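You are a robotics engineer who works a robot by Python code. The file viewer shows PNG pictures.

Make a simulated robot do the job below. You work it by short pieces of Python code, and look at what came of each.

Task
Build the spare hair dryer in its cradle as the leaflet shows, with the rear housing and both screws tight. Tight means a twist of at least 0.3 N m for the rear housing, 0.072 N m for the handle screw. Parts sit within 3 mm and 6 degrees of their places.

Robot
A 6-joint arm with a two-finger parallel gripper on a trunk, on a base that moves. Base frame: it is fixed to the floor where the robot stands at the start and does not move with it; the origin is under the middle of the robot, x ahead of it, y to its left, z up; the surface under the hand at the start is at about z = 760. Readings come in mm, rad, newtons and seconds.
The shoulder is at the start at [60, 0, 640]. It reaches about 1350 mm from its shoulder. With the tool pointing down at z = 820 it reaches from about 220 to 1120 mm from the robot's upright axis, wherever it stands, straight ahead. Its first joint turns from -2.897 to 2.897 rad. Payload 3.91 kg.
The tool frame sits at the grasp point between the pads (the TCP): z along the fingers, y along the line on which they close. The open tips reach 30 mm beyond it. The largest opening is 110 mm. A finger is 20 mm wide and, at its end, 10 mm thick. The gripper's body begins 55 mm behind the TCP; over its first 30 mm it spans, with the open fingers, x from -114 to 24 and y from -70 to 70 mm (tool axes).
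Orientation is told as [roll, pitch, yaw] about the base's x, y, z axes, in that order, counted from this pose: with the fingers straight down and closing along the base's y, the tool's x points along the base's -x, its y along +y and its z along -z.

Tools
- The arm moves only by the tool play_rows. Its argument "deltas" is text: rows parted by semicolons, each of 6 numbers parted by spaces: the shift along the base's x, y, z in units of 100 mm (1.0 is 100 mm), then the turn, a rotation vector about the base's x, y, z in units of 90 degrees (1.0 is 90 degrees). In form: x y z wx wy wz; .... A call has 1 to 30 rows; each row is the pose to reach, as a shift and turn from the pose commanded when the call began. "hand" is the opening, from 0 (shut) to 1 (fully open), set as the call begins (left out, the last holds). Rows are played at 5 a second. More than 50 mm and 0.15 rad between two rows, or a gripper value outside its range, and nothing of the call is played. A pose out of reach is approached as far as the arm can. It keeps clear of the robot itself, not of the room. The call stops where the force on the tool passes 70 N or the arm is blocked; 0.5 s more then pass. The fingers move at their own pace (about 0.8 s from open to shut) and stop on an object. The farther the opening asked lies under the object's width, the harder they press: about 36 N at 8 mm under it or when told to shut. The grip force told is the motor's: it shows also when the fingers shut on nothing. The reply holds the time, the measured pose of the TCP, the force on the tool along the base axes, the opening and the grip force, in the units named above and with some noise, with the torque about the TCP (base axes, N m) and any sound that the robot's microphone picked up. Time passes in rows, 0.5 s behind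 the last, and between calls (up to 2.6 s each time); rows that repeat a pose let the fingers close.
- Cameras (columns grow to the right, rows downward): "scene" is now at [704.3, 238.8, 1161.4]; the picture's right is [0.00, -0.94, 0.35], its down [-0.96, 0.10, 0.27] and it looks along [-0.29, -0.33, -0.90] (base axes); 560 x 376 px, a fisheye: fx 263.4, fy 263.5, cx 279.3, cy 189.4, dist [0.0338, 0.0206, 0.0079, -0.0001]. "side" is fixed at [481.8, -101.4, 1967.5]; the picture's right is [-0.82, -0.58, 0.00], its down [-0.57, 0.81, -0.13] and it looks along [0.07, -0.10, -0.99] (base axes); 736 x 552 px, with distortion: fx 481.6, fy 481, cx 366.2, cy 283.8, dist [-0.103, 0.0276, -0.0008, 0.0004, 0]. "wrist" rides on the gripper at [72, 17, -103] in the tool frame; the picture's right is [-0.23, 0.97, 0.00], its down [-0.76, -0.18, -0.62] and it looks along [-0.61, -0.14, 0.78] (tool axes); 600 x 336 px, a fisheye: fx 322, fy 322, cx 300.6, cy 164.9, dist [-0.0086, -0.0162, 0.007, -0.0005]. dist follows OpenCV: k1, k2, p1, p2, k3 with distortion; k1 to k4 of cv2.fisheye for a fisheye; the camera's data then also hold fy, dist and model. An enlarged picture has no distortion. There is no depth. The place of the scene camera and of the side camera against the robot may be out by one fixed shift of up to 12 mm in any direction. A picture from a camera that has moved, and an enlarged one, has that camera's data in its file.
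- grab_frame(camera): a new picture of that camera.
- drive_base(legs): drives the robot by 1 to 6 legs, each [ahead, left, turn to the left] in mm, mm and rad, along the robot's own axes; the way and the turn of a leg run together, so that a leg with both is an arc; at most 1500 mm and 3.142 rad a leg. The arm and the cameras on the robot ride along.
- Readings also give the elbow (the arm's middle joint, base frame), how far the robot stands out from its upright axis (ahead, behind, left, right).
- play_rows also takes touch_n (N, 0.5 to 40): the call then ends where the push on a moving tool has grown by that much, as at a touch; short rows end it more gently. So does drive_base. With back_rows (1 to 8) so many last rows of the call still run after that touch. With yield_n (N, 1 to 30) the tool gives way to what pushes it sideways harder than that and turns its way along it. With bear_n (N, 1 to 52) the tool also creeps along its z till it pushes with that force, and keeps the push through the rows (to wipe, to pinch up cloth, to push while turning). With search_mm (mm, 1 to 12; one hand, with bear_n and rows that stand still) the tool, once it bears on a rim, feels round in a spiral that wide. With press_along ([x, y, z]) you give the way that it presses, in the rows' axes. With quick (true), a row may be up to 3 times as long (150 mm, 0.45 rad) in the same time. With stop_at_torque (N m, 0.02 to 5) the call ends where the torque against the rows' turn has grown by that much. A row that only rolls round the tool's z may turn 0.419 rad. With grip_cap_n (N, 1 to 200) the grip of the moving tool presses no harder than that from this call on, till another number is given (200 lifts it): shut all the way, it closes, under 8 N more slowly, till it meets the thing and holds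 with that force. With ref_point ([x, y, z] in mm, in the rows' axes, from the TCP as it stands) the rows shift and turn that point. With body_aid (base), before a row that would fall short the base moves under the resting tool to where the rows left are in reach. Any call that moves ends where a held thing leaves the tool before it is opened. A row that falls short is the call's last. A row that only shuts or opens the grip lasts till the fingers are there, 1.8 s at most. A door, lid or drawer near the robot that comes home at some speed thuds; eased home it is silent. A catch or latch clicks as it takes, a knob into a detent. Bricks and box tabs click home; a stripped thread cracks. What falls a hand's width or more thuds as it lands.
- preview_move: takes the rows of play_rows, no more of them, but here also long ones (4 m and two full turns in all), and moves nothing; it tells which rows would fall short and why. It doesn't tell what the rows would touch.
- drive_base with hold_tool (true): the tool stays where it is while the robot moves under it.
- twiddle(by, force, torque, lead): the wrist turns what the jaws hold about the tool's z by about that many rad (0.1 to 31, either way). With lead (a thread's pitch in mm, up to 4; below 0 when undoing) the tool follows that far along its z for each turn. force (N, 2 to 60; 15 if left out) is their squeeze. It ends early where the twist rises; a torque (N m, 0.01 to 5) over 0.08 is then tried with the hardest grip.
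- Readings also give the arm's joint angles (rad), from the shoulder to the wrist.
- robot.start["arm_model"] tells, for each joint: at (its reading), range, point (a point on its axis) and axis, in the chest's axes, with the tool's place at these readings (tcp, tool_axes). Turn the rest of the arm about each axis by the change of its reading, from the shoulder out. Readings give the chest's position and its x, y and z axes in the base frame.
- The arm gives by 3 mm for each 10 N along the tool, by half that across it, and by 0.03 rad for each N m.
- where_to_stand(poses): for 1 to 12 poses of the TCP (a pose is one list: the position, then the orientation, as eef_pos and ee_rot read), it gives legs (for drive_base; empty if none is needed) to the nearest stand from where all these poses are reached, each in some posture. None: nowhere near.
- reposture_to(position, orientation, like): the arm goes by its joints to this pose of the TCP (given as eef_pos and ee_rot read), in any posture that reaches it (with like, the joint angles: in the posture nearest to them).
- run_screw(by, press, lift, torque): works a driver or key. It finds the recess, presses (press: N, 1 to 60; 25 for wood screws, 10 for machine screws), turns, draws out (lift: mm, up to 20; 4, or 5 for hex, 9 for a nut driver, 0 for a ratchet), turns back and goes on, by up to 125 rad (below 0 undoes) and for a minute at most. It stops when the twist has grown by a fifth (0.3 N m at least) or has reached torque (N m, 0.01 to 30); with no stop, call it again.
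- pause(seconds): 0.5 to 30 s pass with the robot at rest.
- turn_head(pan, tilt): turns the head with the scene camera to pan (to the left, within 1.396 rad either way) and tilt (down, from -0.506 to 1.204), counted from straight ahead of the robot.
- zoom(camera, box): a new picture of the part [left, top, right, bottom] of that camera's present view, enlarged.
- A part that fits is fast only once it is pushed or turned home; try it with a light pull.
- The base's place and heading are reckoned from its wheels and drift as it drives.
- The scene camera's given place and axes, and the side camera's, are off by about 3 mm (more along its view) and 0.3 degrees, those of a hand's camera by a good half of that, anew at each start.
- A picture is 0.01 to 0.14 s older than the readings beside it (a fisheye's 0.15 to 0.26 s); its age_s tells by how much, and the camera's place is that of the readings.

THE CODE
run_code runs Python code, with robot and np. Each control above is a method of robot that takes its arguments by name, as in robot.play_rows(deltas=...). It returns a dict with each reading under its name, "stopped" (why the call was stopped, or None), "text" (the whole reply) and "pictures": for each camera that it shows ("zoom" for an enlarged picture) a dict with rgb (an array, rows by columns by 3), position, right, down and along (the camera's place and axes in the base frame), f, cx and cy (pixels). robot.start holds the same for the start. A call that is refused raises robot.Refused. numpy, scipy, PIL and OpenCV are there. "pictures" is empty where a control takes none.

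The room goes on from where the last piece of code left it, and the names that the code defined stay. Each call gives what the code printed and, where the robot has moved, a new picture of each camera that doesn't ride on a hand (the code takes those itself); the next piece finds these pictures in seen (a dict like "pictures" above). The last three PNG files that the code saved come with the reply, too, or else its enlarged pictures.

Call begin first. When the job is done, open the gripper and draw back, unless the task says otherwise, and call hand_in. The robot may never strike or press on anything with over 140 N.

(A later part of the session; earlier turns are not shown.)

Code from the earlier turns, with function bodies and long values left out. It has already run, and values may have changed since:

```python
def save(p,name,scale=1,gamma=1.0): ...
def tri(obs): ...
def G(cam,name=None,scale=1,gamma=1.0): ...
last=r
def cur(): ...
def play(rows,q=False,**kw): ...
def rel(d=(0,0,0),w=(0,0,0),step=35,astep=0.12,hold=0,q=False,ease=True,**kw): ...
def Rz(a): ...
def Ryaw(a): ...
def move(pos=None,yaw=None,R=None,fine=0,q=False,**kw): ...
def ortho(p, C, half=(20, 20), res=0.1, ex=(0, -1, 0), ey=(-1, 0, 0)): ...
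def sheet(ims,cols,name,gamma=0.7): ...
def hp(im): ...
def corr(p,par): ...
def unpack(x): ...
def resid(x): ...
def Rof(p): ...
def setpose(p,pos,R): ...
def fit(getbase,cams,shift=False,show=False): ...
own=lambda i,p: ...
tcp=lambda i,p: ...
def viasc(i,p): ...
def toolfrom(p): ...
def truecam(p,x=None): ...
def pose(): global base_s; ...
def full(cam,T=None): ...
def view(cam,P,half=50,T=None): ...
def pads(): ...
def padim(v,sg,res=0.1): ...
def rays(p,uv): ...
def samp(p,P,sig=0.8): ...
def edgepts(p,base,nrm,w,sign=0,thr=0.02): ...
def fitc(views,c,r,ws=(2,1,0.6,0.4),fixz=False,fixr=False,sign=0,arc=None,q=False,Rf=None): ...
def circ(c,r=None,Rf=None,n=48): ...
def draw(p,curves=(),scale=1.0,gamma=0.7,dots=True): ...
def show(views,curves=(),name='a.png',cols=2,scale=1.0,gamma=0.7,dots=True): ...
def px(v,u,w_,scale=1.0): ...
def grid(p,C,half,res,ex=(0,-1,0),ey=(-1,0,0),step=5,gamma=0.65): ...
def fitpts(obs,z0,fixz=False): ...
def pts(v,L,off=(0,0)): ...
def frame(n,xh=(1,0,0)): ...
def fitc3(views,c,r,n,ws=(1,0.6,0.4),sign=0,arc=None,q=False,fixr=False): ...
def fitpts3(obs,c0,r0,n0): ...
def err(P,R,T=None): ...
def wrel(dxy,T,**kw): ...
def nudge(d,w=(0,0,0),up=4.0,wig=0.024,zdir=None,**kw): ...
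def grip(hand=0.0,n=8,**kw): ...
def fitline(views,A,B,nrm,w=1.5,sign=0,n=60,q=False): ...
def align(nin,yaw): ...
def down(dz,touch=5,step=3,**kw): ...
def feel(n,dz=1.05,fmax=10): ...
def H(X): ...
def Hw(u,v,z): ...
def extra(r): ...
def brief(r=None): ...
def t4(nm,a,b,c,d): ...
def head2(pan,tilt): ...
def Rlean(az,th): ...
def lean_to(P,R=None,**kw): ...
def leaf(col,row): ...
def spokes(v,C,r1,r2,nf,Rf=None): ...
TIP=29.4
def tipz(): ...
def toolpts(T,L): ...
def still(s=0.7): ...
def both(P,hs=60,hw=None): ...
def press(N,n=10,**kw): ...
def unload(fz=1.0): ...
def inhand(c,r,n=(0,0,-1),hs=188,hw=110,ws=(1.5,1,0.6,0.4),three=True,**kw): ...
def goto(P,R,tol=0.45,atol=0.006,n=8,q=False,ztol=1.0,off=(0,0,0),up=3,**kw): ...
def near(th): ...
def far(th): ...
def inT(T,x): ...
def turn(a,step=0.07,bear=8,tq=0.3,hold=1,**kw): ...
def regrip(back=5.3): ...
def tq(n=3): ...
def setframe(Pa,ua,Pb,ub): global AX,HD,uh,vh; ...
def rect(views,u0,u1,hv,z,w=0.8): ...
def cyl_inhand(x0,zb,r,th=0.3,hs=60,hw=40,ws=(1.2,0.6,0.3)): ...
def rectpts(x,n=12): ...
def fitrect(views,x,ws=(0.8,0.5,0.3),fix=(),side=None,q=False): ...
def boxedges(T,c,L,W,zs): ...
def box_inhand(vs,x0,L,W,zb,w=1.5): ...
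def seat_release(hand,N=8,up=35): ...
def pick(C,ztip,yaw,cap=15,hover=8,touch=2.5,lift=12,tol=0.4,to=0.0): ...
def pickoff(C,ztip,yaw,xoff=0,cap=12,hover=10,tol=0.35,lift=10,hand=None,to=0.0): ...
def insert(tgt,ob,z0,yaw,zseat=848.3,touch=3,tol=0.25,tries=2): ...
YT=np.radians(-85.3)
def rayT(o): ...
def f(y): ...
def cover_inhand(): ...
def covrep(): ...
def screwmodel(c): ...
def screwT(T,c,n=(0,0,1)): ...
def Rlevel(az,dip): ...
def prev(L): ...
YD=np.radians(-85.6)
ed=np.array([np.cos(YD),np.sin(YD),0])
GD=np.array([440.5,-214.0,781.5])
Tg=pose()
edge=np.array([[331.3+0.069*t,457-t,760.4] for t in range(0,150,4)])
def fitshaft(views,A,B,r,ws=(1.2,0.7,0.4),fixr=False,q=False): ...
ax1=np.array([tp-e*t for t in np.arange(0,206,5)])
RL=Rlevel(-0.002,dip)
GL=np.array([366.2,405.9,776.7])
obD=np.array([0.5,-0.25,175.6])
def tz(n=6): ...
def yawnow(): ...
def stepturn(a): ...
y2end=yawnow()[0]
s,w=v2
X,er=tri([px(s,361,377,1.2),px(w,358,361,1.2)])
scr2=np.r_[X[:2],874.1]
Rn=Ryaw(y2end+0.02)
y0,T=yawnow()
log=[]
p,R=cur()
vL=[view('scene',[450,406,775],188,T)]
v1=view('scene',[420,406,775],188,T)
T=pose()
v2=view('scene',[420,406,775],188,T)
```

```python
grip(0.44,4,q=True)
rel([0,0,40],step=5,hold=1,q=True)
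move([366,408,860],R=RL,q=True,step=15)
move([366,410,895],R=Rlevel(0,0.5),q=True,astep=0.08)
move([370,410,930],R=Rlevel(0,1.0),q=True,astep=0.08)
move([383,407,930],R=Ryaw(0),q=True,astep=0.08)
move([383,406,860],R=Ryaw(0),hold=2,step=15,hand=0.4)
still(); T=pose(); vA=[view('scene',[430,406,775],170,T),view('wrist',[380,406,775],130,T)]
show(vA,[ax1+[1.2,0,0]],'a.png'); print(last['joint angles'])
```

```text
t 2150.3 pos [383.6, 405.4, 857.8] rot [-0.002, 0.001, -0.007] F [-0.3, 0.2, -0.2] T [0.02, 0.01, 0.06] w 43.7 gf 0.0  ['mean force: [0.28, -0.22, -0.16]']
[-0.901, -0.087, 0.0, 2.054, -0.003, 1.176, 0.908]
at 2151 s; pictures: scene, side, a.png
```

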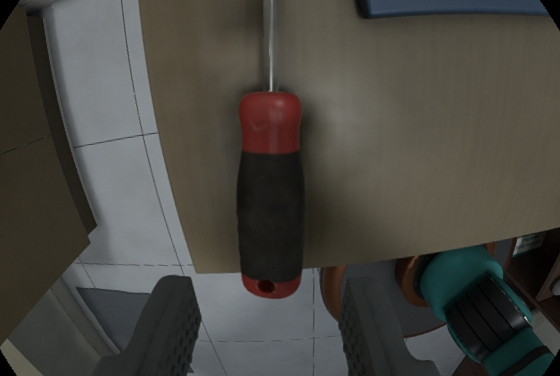

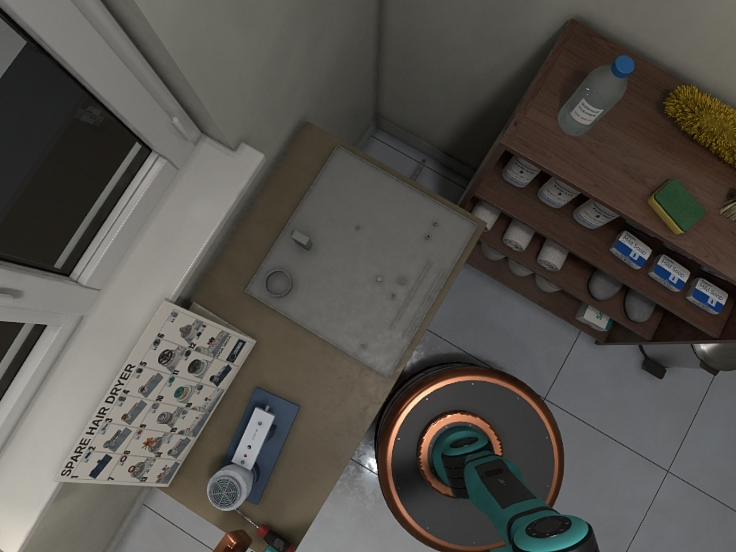

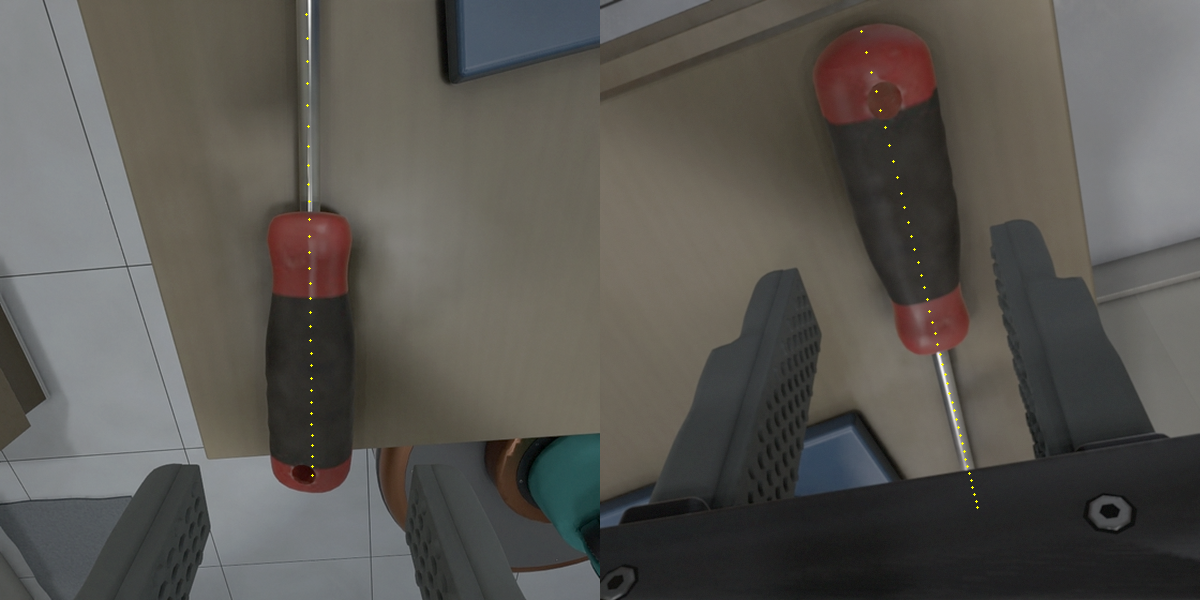

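```python
pick([383.2,406.0],768.0,-0.003,cap=200,hover=28,tol=0.6,lift=25,to=0.0)
p,R=cur(); move([p[0],p[1],1020],R=R,q=True,step=25)
move([410,100,1020],yaw=-0.8,q=True,step=30)
move([440.7,-214,1020],yaw=YD,q=True,step=30)
move([440.7,-214,825],yaw=YD,hold=2,step=20)
still(); T=pose()
vG=[view('scene',T[0]+T[1]@[-70,0,25],188,T),view('wrist',T[0]+T[1]@[20,0,22],130,T)]
show(vG,[np.array([T[0]+T[1]@(Tg[1].T@(GD+ed*t-[0,0,0.06*t]-Tg[0])) for t in np.arange(-46,160,4)])],'a.png')
```

```text
goto 7 err [ 0.04  0.04 -0.2 ] [ 0.6  3.3 -0.4] F [0.0, -0.1, 0.3]
tips [383.65 405.45 767.6 ] off [ 0.45 -0.55]
t 2168.3 pos [382.1, 404.6, 797.0] rot [0.001, -0.004, -0.002] F [0.3, 0.2, 1.0] T [0.05, 0.02, -0.04] w 32.8 gf 35.8  ['mean force: [0.22, 0.38, 0.18]']
tips at grip [383.23 405.11 767.33]
t 2170.6 pos [383.5, 406.0, 822.3] rot [-0.001, -0.002, -0.004] F [-0.1, -0.1, -0.8] T [0.05, 0.01, 0.01] w 32.8 gf 35.8  ['mean force: [-0.7, 0.1, -0.84]']
t 2182.7 pos [440.1, -213.6, 826.7] rot [0.0, -0.007, -1.495] F [1.7, 0.5, -0.9] T [0.02, -0.01, 0.01] w 32.8 gf 36.1  ['mean force: [0.08, -0.29, -1.13]']
at 2183 s; pictures: scene, side, a.png
```

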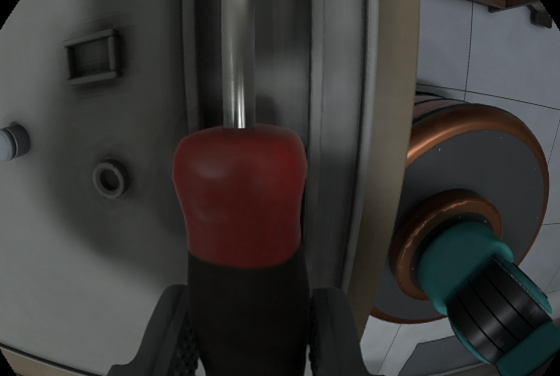

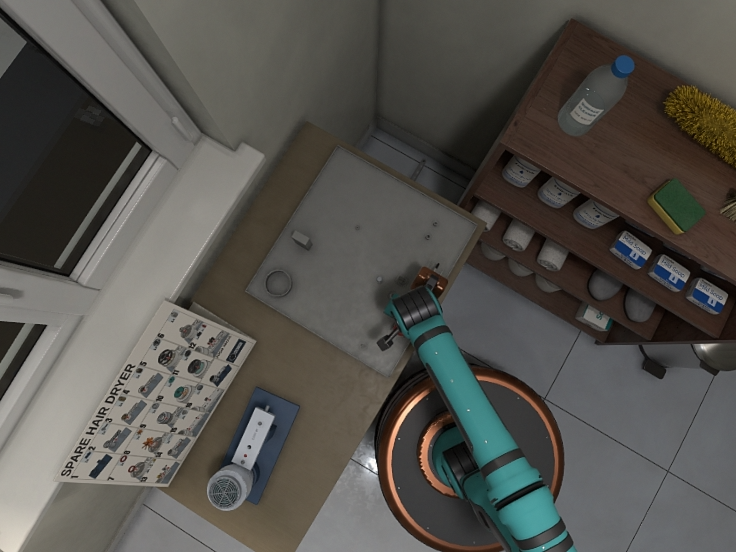

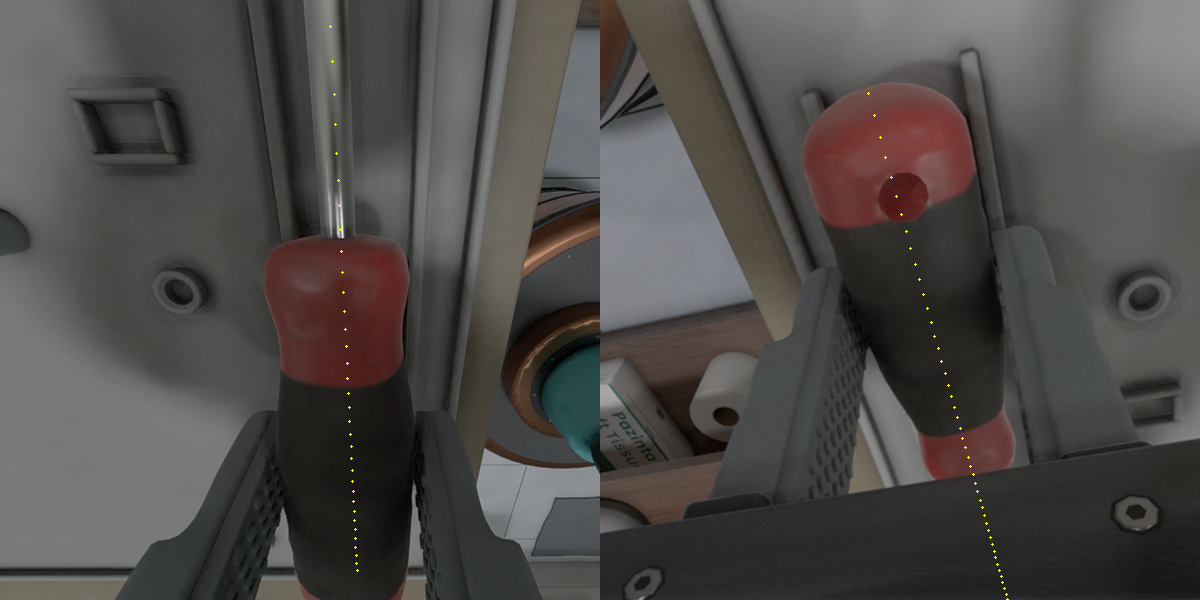

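```python
goto([440.7,-214.4,809],YD,tol=0.6,n=5,step=5)
r=down(10,2.0,step=1.1); still(0.5); T=pose(); print(T[0],last['wrist_force'])
assert T[0][2]<803.6
play([np.zeros(6)]*5,bear_n=1.5,q=True)
grip(0.37,5,q=True); rel([0,0,45],step=5,hold=1,q=True)
still(); T=pose(); vG=[view('scene',[441,-215,780],120,T),view('wrist',[441,-215,780],110,T)]
move([556,-228,860],yaw=YT,hold=2,hand=0.3,q=True)
vs=both([556,-250,776],45,40)
show(vG+vs,[np.array([GD+ed*t-[0,0,0.06*t] for t in np.arange(-46,160,4)])],'a.png')
```

```text
goto 3 err [ 0.54 -0.17 -0.07] [-4.1  2.9  3.2] F [-0.3, 0.2, -0.4]
t 2191.1 pos [439.9, -215.1, 803.3] rot [0.003, 0.002, -1.497] F [1.8, 0.1, 0.1] T [0.01, 0.01, 0.04] w 32.8 gf 35.5 STOP stopped in row 8: the force on the tool changed by as much as was aske []
[ 440.34 -214.57  802.97] [0.2, 0.5, -0.9]
at 2200 s; pictures: scene, side, a.png
```

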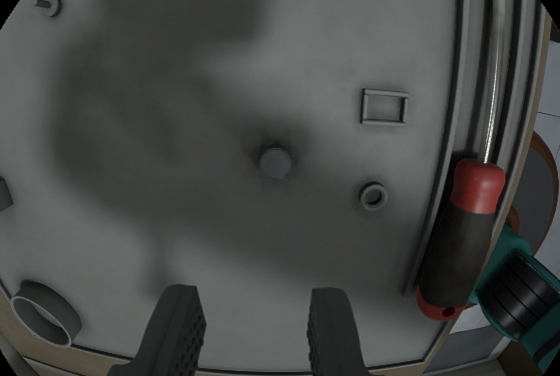

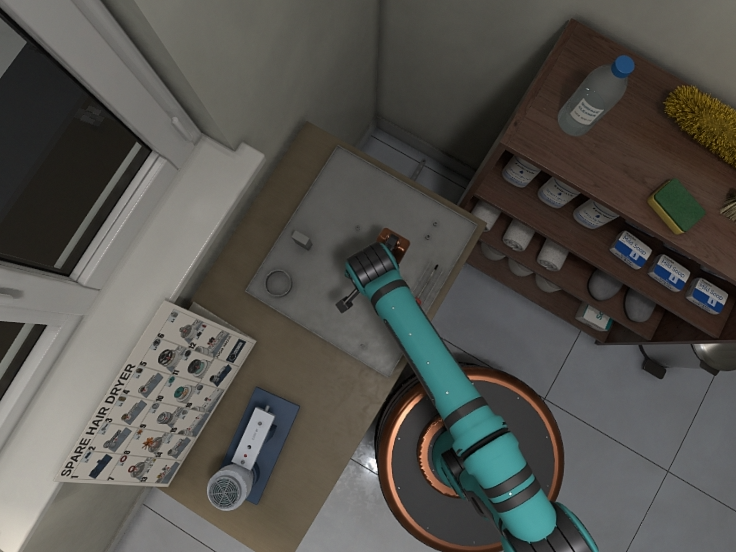

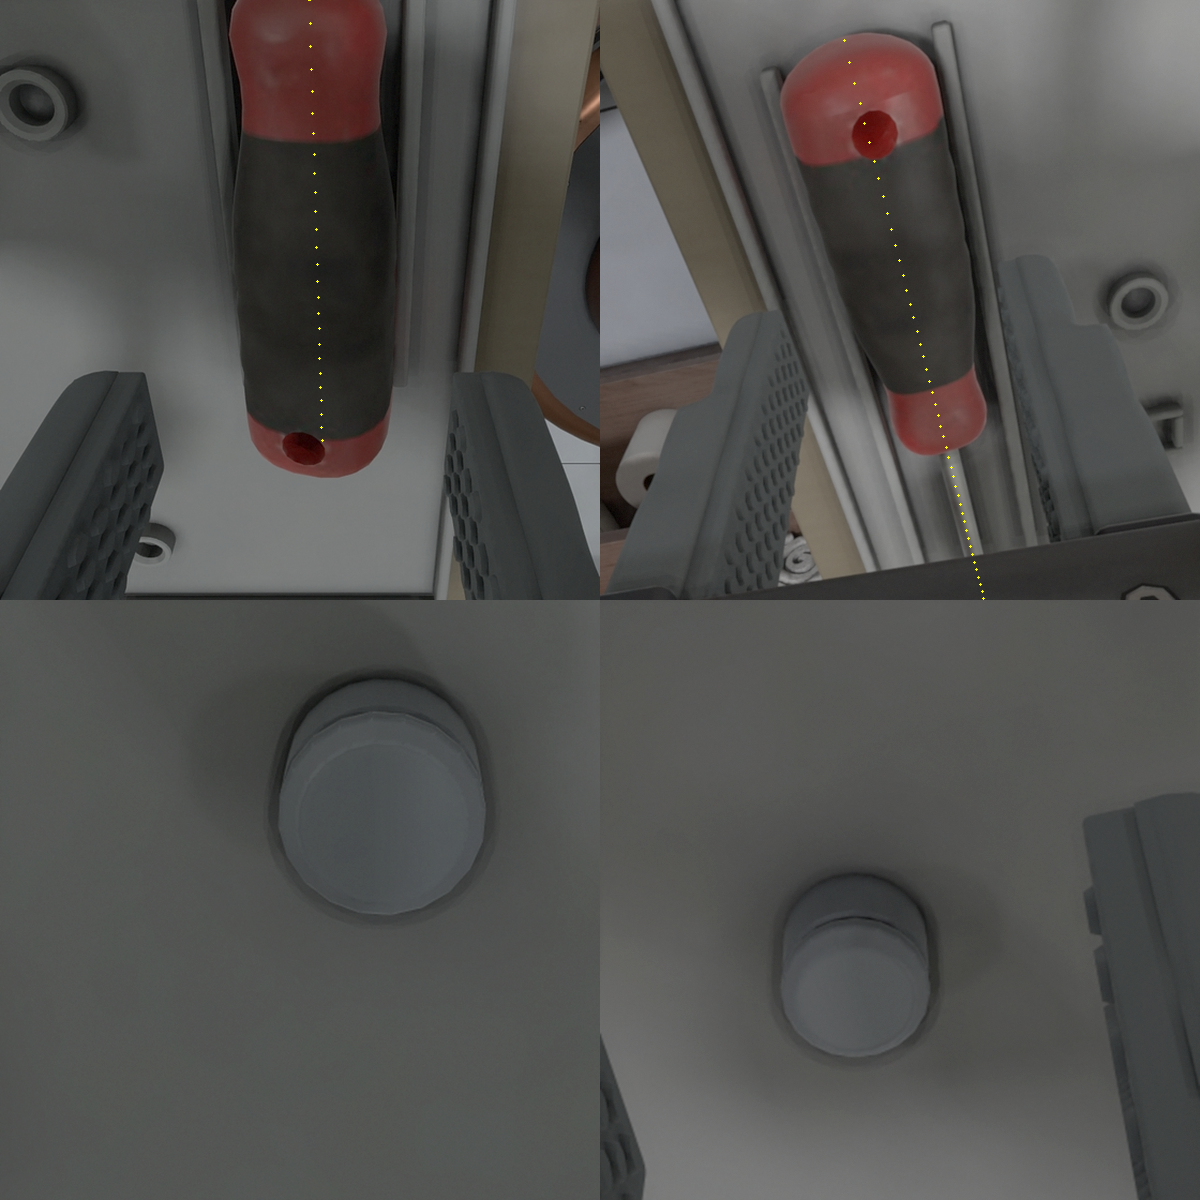

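```python
s,w=vs
X,er=tri([px(s,382,213),px(w,255,389)]); print(X,er)
capT=fitc(vs,X,7.0,ws=(0.8,0.5,0.3),arc=far(0.0))
capB=fitc(vs,[X[0],X[1],766.3],7.0,ws=(0.8,0.5,0.3),arc=near(0.3),fixz=True)
show(vs,[circ(capT),circ(capB)],'a.png',gamma=0.55)
```

```text
[ 551.14 -257.15  776.2 ] [0.01, 0.01]
circle [ 551.16 -257.05  777.05    6.93] n 120 inl 1.0 med 0.034
circle [ 551.17 -256.93  766.3     6.94] n 97 inl 0.9 med 0.028
at 2200 s; pictures: a.png
```

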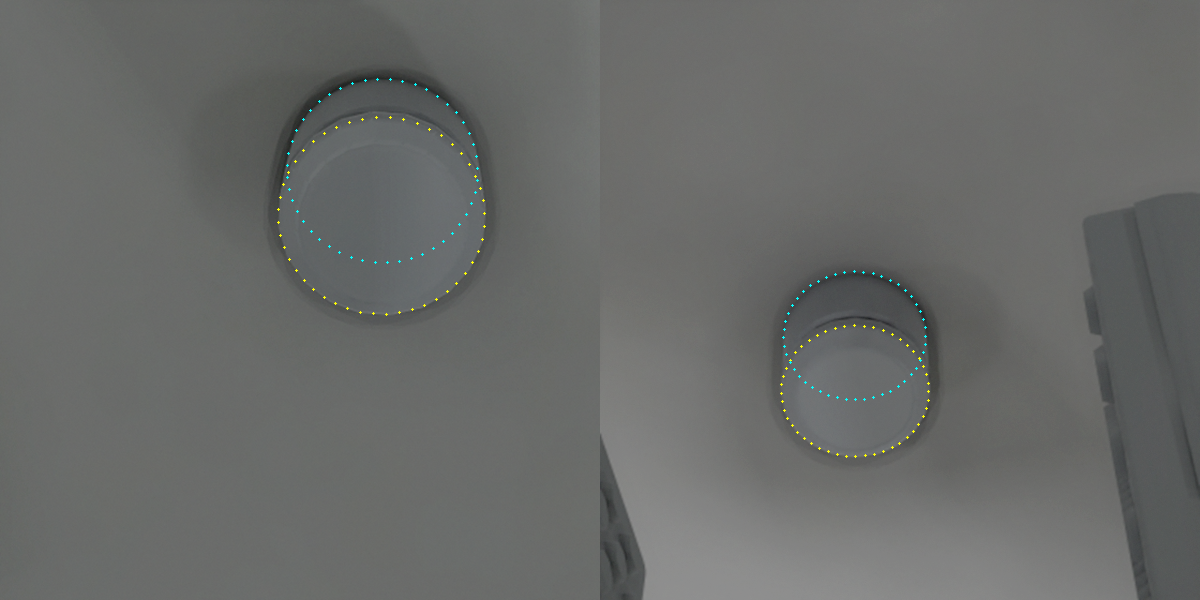

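```python
pickoff([551.16,-257.0],769.7,YT,xoff=0,cap=25,hover=11,hand=0.2,lift=14,tol=0.35,to=0.0)
obK,vs,b=cyl_inhand(0,TIP+3.6,6.94,th=0.5,hs=50,hw=32)
T=vs[0]['T']; Rf=frame(-T[1][:,2])
tpk=fitc(vs,T[0]+T[1]@[0,0,TIP-7.2],6.93,ws=(1,0.5,0.3),arc=far(0.5),fixr=True,Rf=Rf); print(inT(T,tpk))
show(vs,[circ(b,Rf=Rf),circ(tpk,Rf=Rf)],'a.png',gamma=0.55)
```

```text
goto 8 err [-0.23  0.95 -0.03] [ 1.4 -1.6  2.3] F [0.0, 1.4, 0.6]
tips [ 551.7  -257.65  770.23] off [ 0.54 -0.65]
t 2218.6 pos [552.5, -258.5, 799.6] rot [0.005, 0.003, -1.492] F [-0.1, 0.0, 0.4] T [-0.01, 0.0, -0.02] w 13.1 gf 21.8  ['mean force: [0.07, 0.0, -0.18]']
tips at grip [ 551.63 -257.67  770.01]
t 2220.3 pos [549.7, -257.0, 812.1] rot [0.005, 0.003, -1.492] F [-0.3, 0.6, -0.7] T [0.01, 0.01, 0.02] w 13.1 gf 21.6  ['mean force: [-0.39, 0.04, 0.12]']
circle [ 551.29 -256.94  780.3     6.94] n 78 inl 0.96 med 0.024
bottom in hand [ 0.42  0.08 32.51  6.94]
circle [ 551.23 -256.81  790.88    6.93] n 76 inl 0.8 med 0.046
[ 0.57  0.08 21.93  6.93]
at 2221 s; pictures: scene, side, a.png
```

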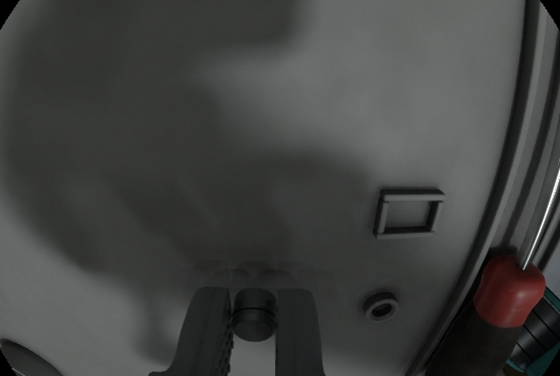

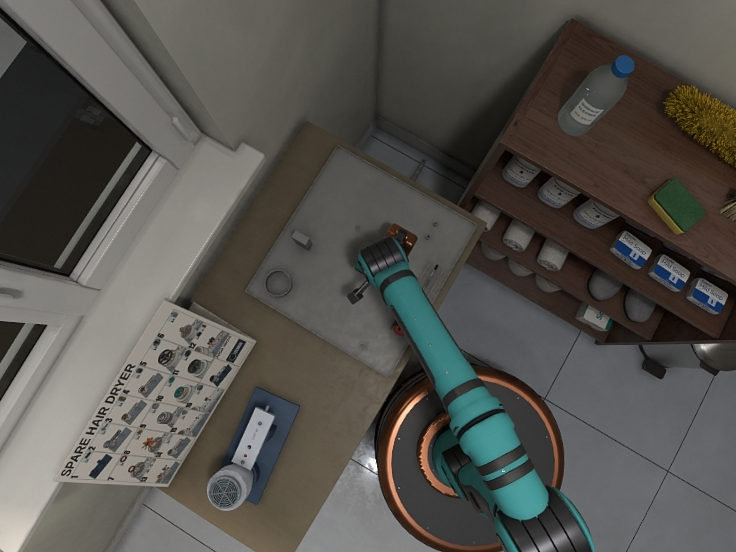

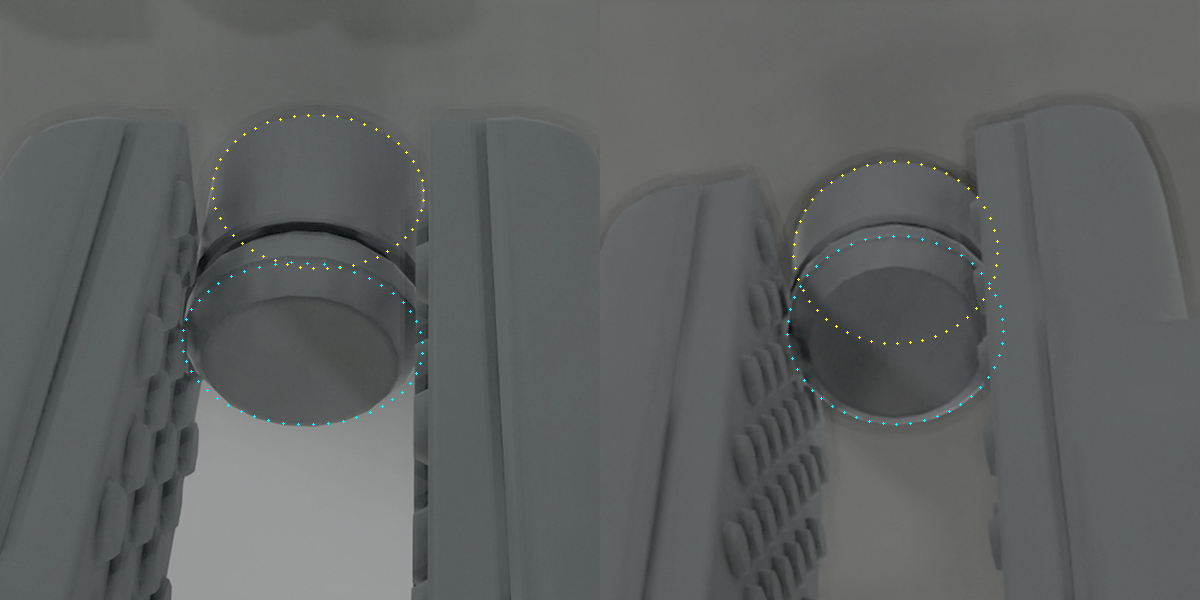

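```python
obK=np.array([0.45,0.08,33.1]); Rh=Ryaw(HD)
p,R=cur(); move([p[0],p[1],1000],R=R,q=True)
move(Hw(100,0,1000),R=Rh,q=True)
move(Hw(80,0,905)-Rh@obK,R=Rh,step=12,hold=2,q=True)
vS=both(Hw(90.3,-0.5,877),28,28)
move(Hw(118,0,895)-Rh@obK,R=Rh,step=12,hold=2,q=True)
vS2=both(Hw(90.3,-0.5,877),28,28)
st=fitc([vS[0],vS2[1]],Hw(90.3,-0.8,877.7),2.5,ws=(1.2,0.6,0.3),arc=far(0.0),fixr=True); print(H(st))
show(vS+vS2,[circ(st)],'a.png',scale=0.9)
```

```text
circle [563.23 232.46 877.49   2.5 ] n 120 inl 0.9 med 0.027
[ 89.3    0.26 877.49]
at 2233 s; pictures: scene, side, a.png
```

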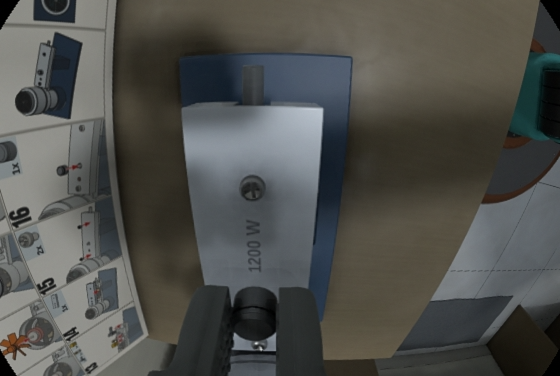

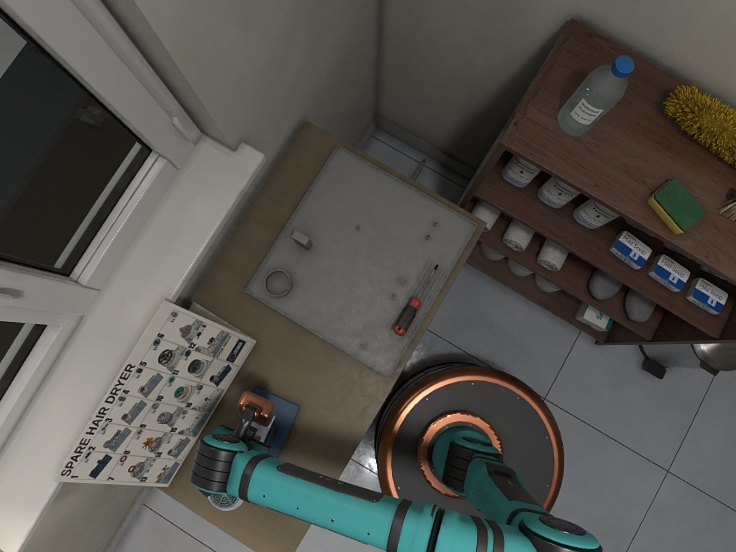

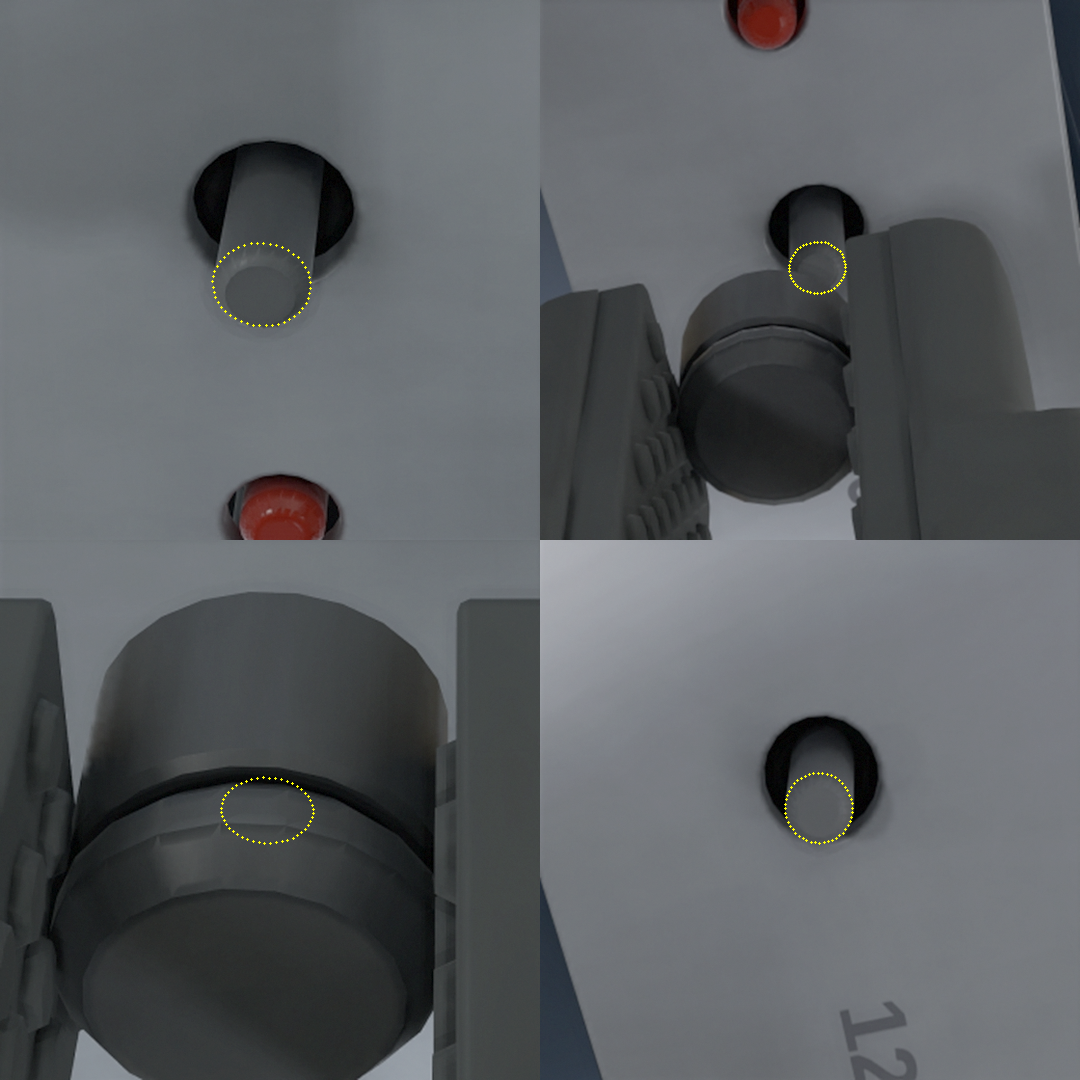

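```python
move(np.r_[st[:2],888]-Rh@obK,R=Rh,step=8,q=True)
goto(np.r_[st[:2],880.0],Rh,off=obK,tol=0.25,step=3,n=14)
r=down(12,3,step=1.1)
still(); T=pose(); print('bottom',H(T[0]+T[1]@obK),last['wrist_force'],r['text'][-200:])
C=T[0]+T[1]@[0,0,TIP]
vs=[view('scene',C,55,T),view('wrist',C,35,T)]
Rf=frame(-T[1][:,2])
show(vs,[circ(T[0]+T[1]@[0.42,0.08,32.5],6.94,Rf),circ(T[0]+T[1]@[0.57,0.08,21.93],6.94,Rf)],'a.png',gamma=0.6)
```

```text
goto 12 err [ 0.13 -0.1  -0.  ] [-0.7 -3.1 -1.6] F [0.1, -0.2, -0.9]
t 2257.7 pos [563.2, 230.4, 904.3] rot [-0.003, 0.001, -1.358] F [-1.0, -0.2, 2.0] T [-0.04, -0.02, -0.01] w 13.1 gf 21.4 STOP stopped in row 11: the force on the tool changed by as much as was ask []
bottom [ 89.46   0.01 870.28] [-0.5, 0.9, 0.2] 025, 0.0007, 1.0]]
head pan, tilt: [-0.002, 0.422]
stopped in row 11: the force on the tool changed by as much as was asked; the commanded pose now lies on the row's line, as far along as the tool got
at 2258 s; pictures: scene, side, a.png
```

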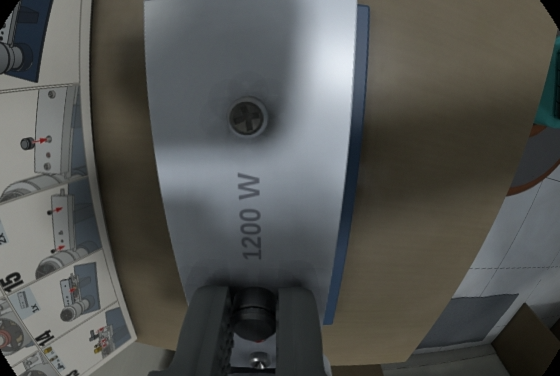

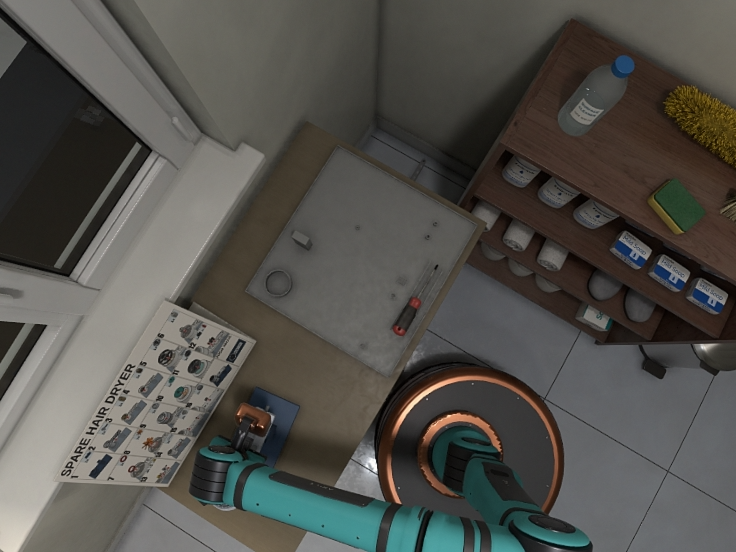

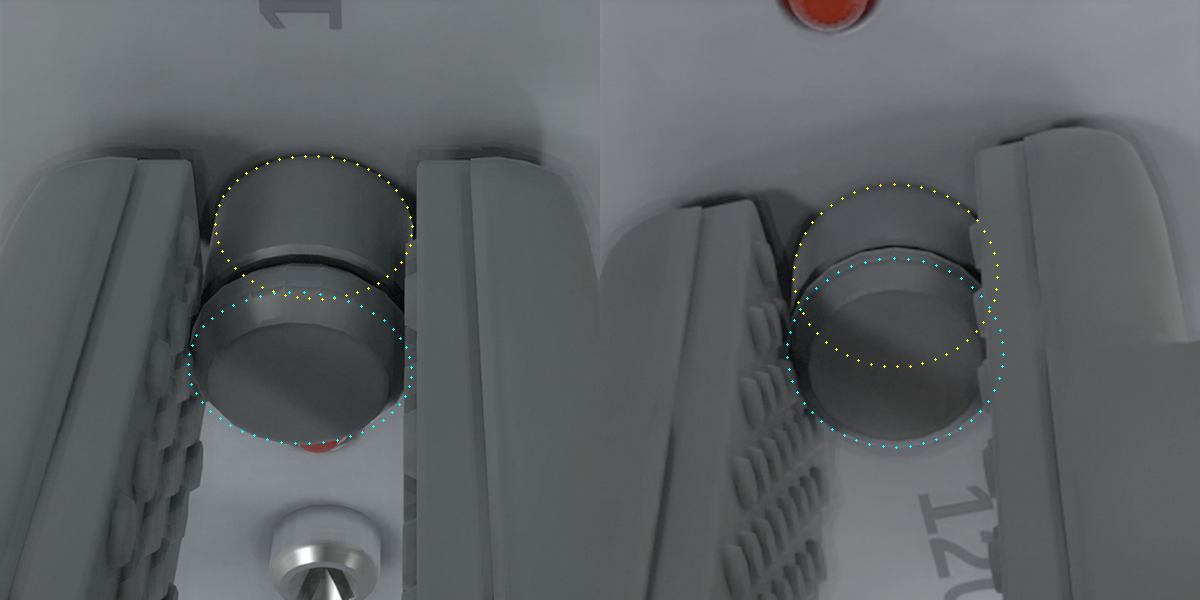

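```python
for N in (6,14):
    r=play([np.zeros(6)]*10,bear_n=N); T=pose(); print(N,'bottom',H(T[0]+T[1]@obK),[l for l in r['text'].split('\n') if 'sound' in l or 'click' in l or 'heard' in l])
play([np.zeros(6)]*8,bear_n=1.5,q=True); T=pose(); print('bottom',H(T[0]+T[1]@obK))
for i in range(2):
    r=rel([0,0,1.1],hold=4,q=True); T=pose(); print('pull',H(T[0]+T[1]@obK),r.get('mean force'))
    if r['mean force'][2]<-1.5: break
```

```text
t 2260.6 pos [563.1, 230.3, 904.3] rot [-0.003, 0.003, -1.358] F [-0.3, 1.1, 6.6] T [0.05, 0.03, -0.03] w 13.1 gf 21.5  ['mean force: [-0.36, 1.26, 5.28]']
6 bottom [ 89.58   0.07 870.28] []
t 2262.8 pos [563.2, 230.2, 904.1] rot [-0.001, 0.003, -1.358] F [-1.2, 1.6, 12.7] T [0.02, 0.0, -0.03] w 13.1 gf 21.8  ['mean force: [-0.78, 0.95, 13.18]', 'heard: snap']
14 bottom [ 89.62   0.15 870.05] ['heard: snap']
bottom [ 89.72   0.24 870.87]
pull [ 89.61   0.26 870.8 ] [0.02, -0.25, 1.21]
pull [ 89.31   0.91 871.86] [-0.42, -0.21, -0.04]
at 2267 s; pictures: scene, side
```

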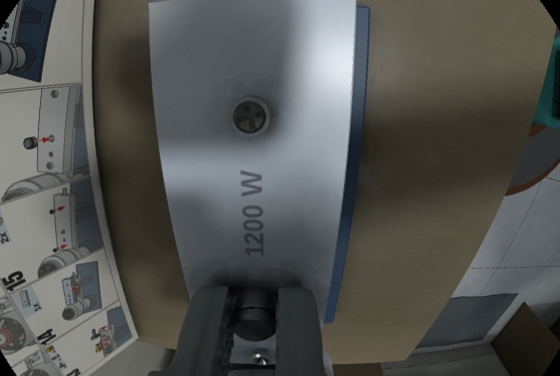

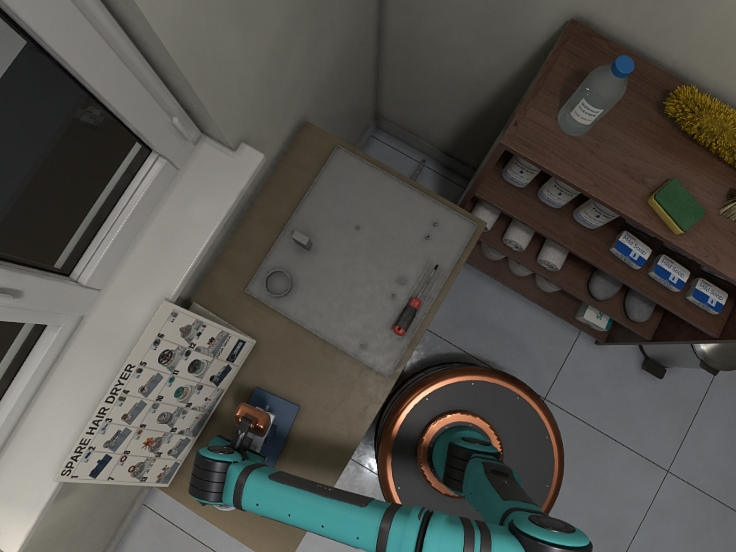

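```python
r=play([np.zeros(6)]*12,bear_n=5); T=pose(); print('bottom',H(T[0]+T[1]@obK))
play([np.zeros(6)]*8,bear_n=1.5,q=True); T=pose(); print('bottom',H(T[0]+T[1]@obK),last['wrist_force'])
grip(0.2,5,q=True); rel([0,0,30],step=5,hold=1,q=True)
move(Hw(100,0,940),R=Rh,hold=2,hand=0.5,q=True)
vs=both(Hw(89.6,0.2,878),35,30)
ck=fitc(vs,Hw(89.6,0.3,881.4),6.93,ws=(1,0.5,0.3),arc=far(0.0),fixr=True); print(H(ck))
show(vs,[circ(ck),circ(np.r_[ck[:2],870.1],6.93)],'a.png',gamma=0.6)
```

```text
t 2269.6 pos [564.3, 231.7, 905.1] rot [0.002, 0.002, -1.356] F [-0.6, -0.1, 4.2] T [-0.04, 0.01, -0.01] w 13.1 gf 21.7  ['mean force: [-0.25, -0.51, 4.82]']
bottom [ 89.57   0.79 870.75]
bottom [ 89.57   0.74 870.86] [-0.1, -0.9, 1.6]
circle [563.8  232.21 881.81   6.93] n 120 inl 0.88 med 0.057
[ 89.66   0.75 881.81]
at 2276 s; pictures: scene, side, a.png
```

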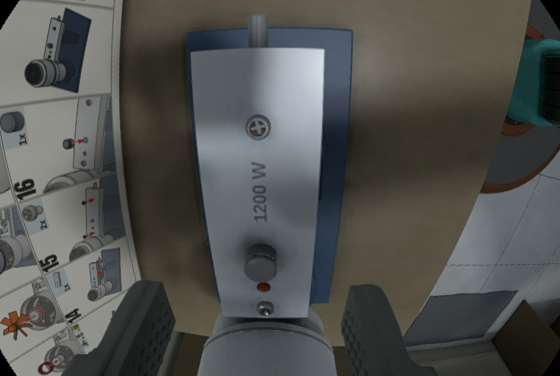

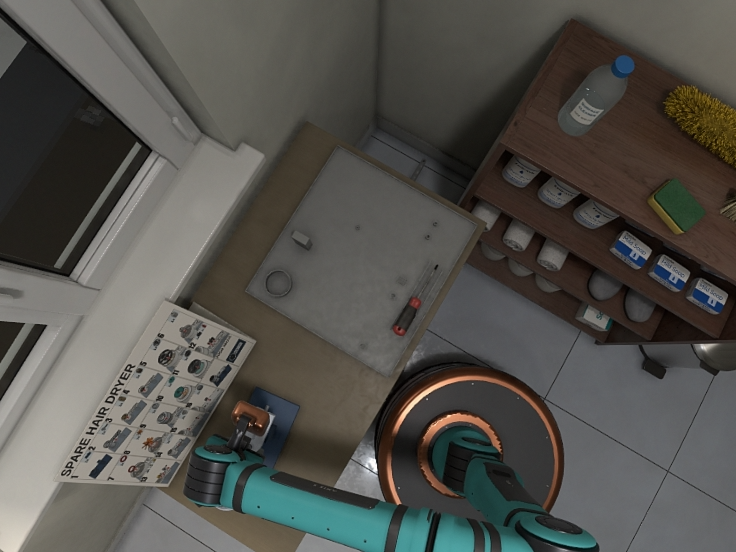

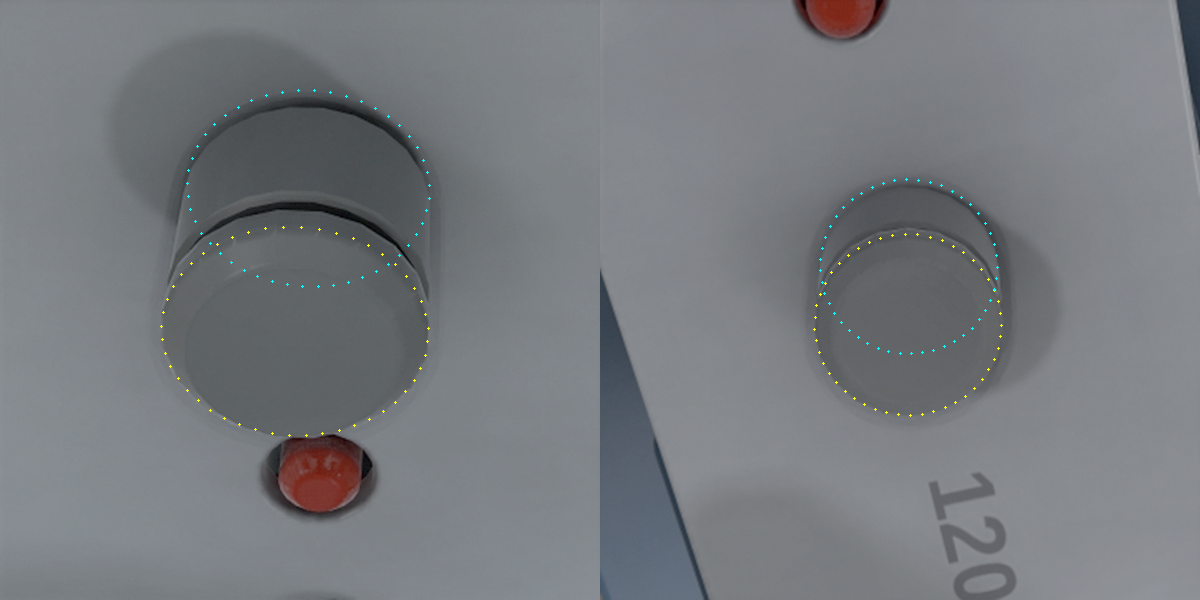

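```python
p,R=cur(); move([p[0],p[1],1060],R=R,q=True)
move([500,250,1060],yaw=0.0,q=True)
move([560,255,1040],R=Rlevel(np.radians(4.8),0.75),hold=2,astep=0.08,q=True)
still(); b=G('scene'); save(b,'b.png',scale=1.6)
print(last['joint angles'])
```

```text
[-0.606, -0.286, 0.0, 2.016, -0.564, 0.742, 0.808]
at 2285 s; pictures: scene, side, b.png
```

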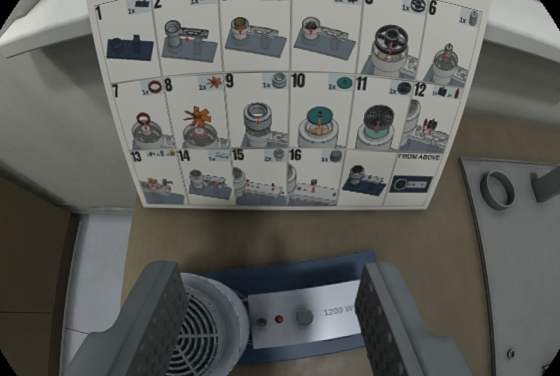

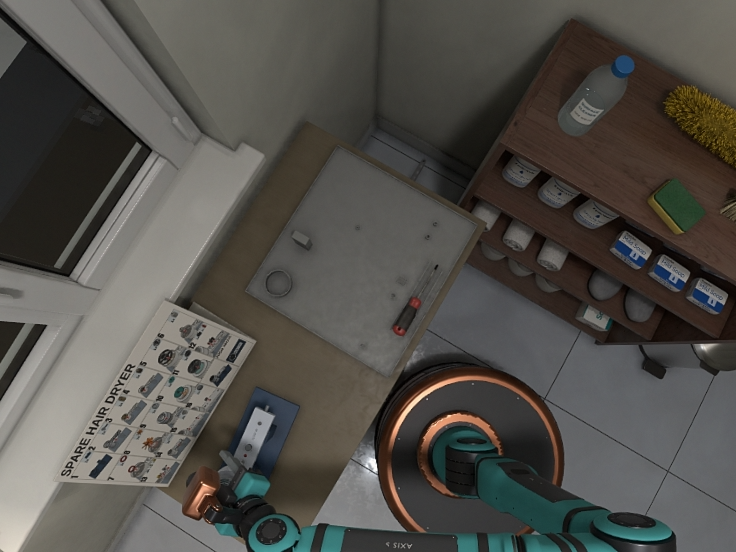

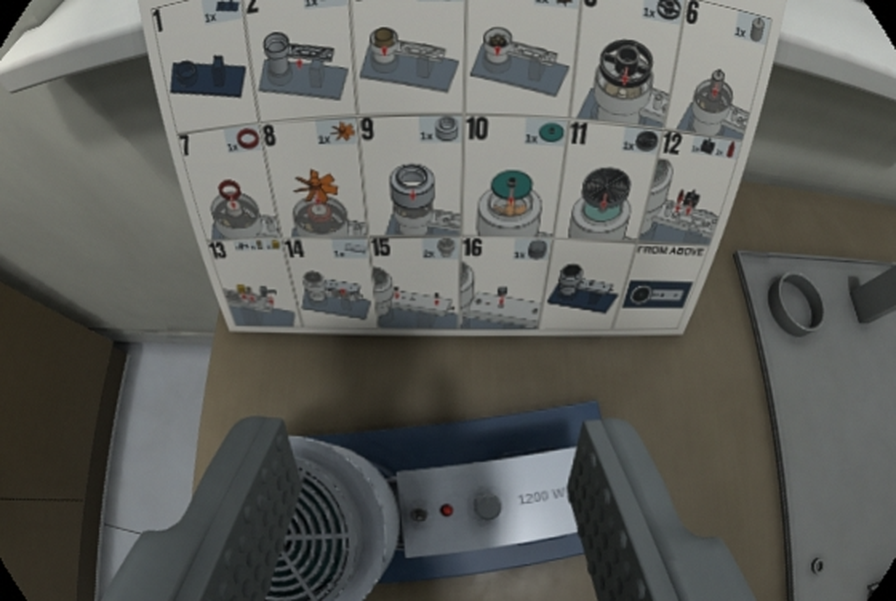

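```python
import PIL.Image as I_
ims=[]
for box in ([125,142,190,207],[228,142,293,207],[335,145,395,205],[383,148,438,203],[350,78,415,143],[395,78,465,148]):
    z=robot.zoom(camera='scene',box=box)['pictures']['zoom']; a=z['rgb']; a=(255*(a/255.)**0.8).astype(np.uint8); ims.append(np.array(I_.fromarray(a).resize((520,520))))
I_.fromarray(np.vstack([np.hstack(ims[:3]),np.hstack(ims[3:])])).save('a.png')
```

```text
at 2285 s; pictures: a.png
```

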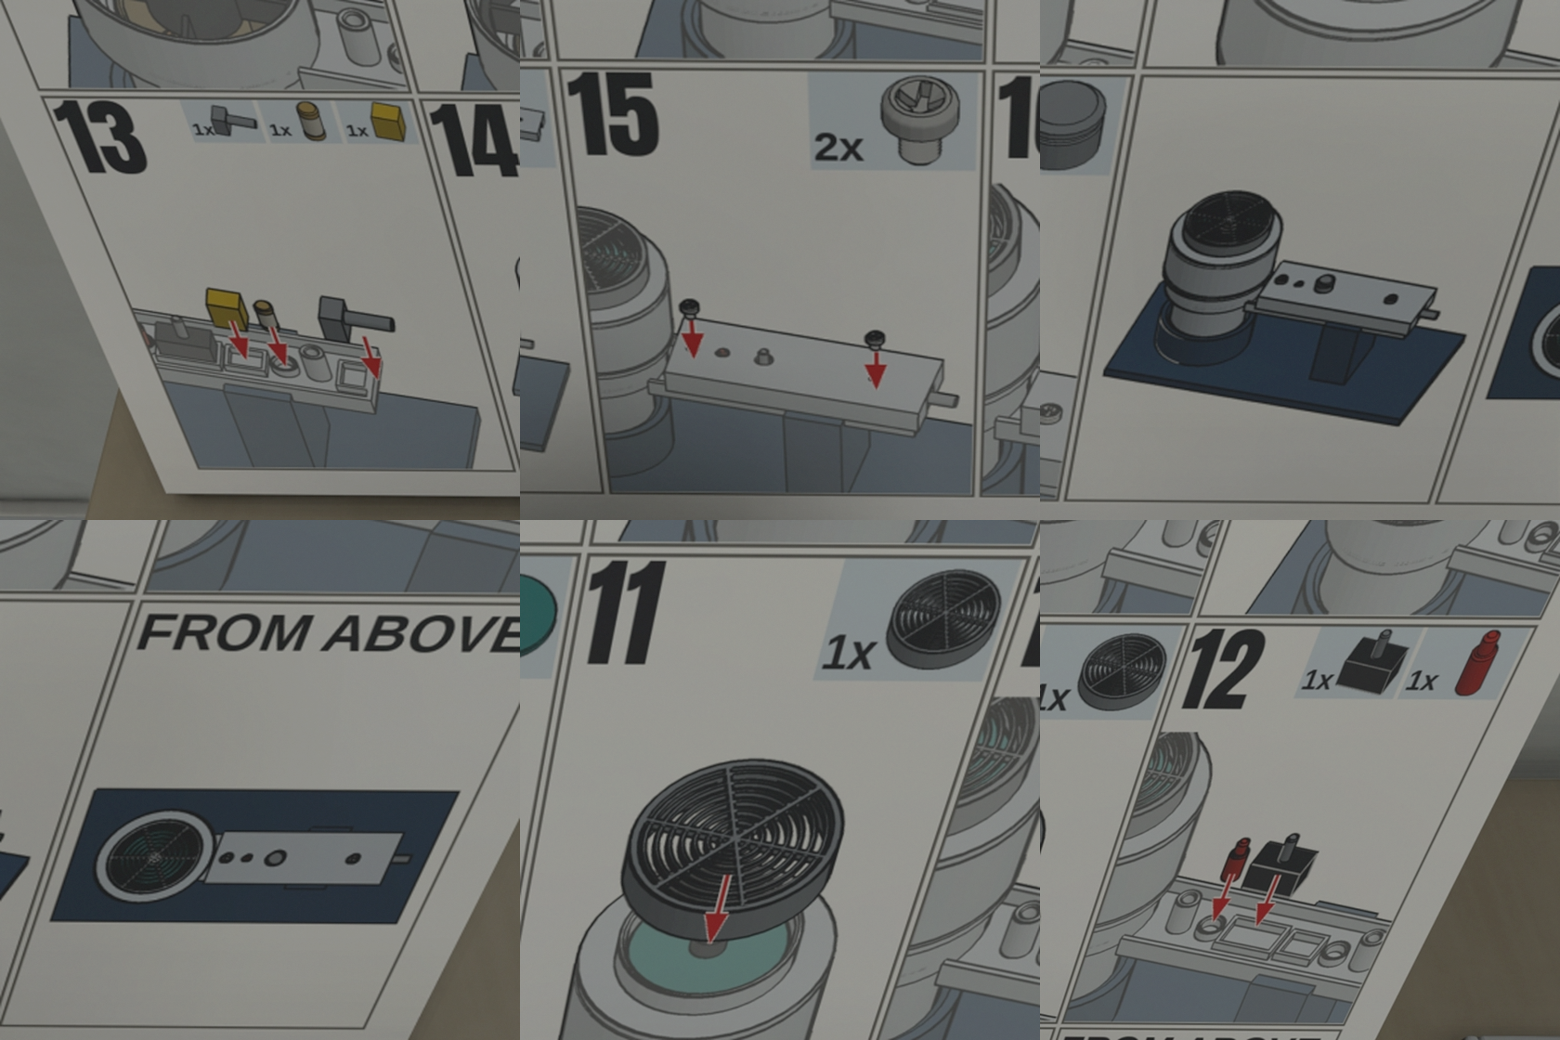

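```python
move([480,250,1060],R=Ryaw(0),astep=0.08,q=True)
move([470,319,1030],R=Ryaw(0),hold=2,q=True,hand=0.9)
vA=both([544.6,319,935],110,80)
move([420,319,900],R=Ryaw(0),q=True,step=20) if False else None
move([395,319,1030],R=Ryaw(0),q=True)
move([395,319,900],R=Rlevel(0,1.1),hold=2,q=True,astep=0.08,step=20)
vB=both([544.6,318,800],110,90)
g,Rg=fitc3(vA,[544.6,319.4,939.7],33.4,[0,0,1],ws=(1.5,0.8,0.4),arc='far')
show(vA+vB,[circ(g,Rf=Rg),circ([544.6,318,796],32)],'a.png')
```

```text
circle3 [544.79 319.2  940.27] 33.39 n [0.0015, -0.0014, 1.0] tilt deg 0.12 98 inl 0.88
at 2294 s; pictures: scene, side, a.png
```

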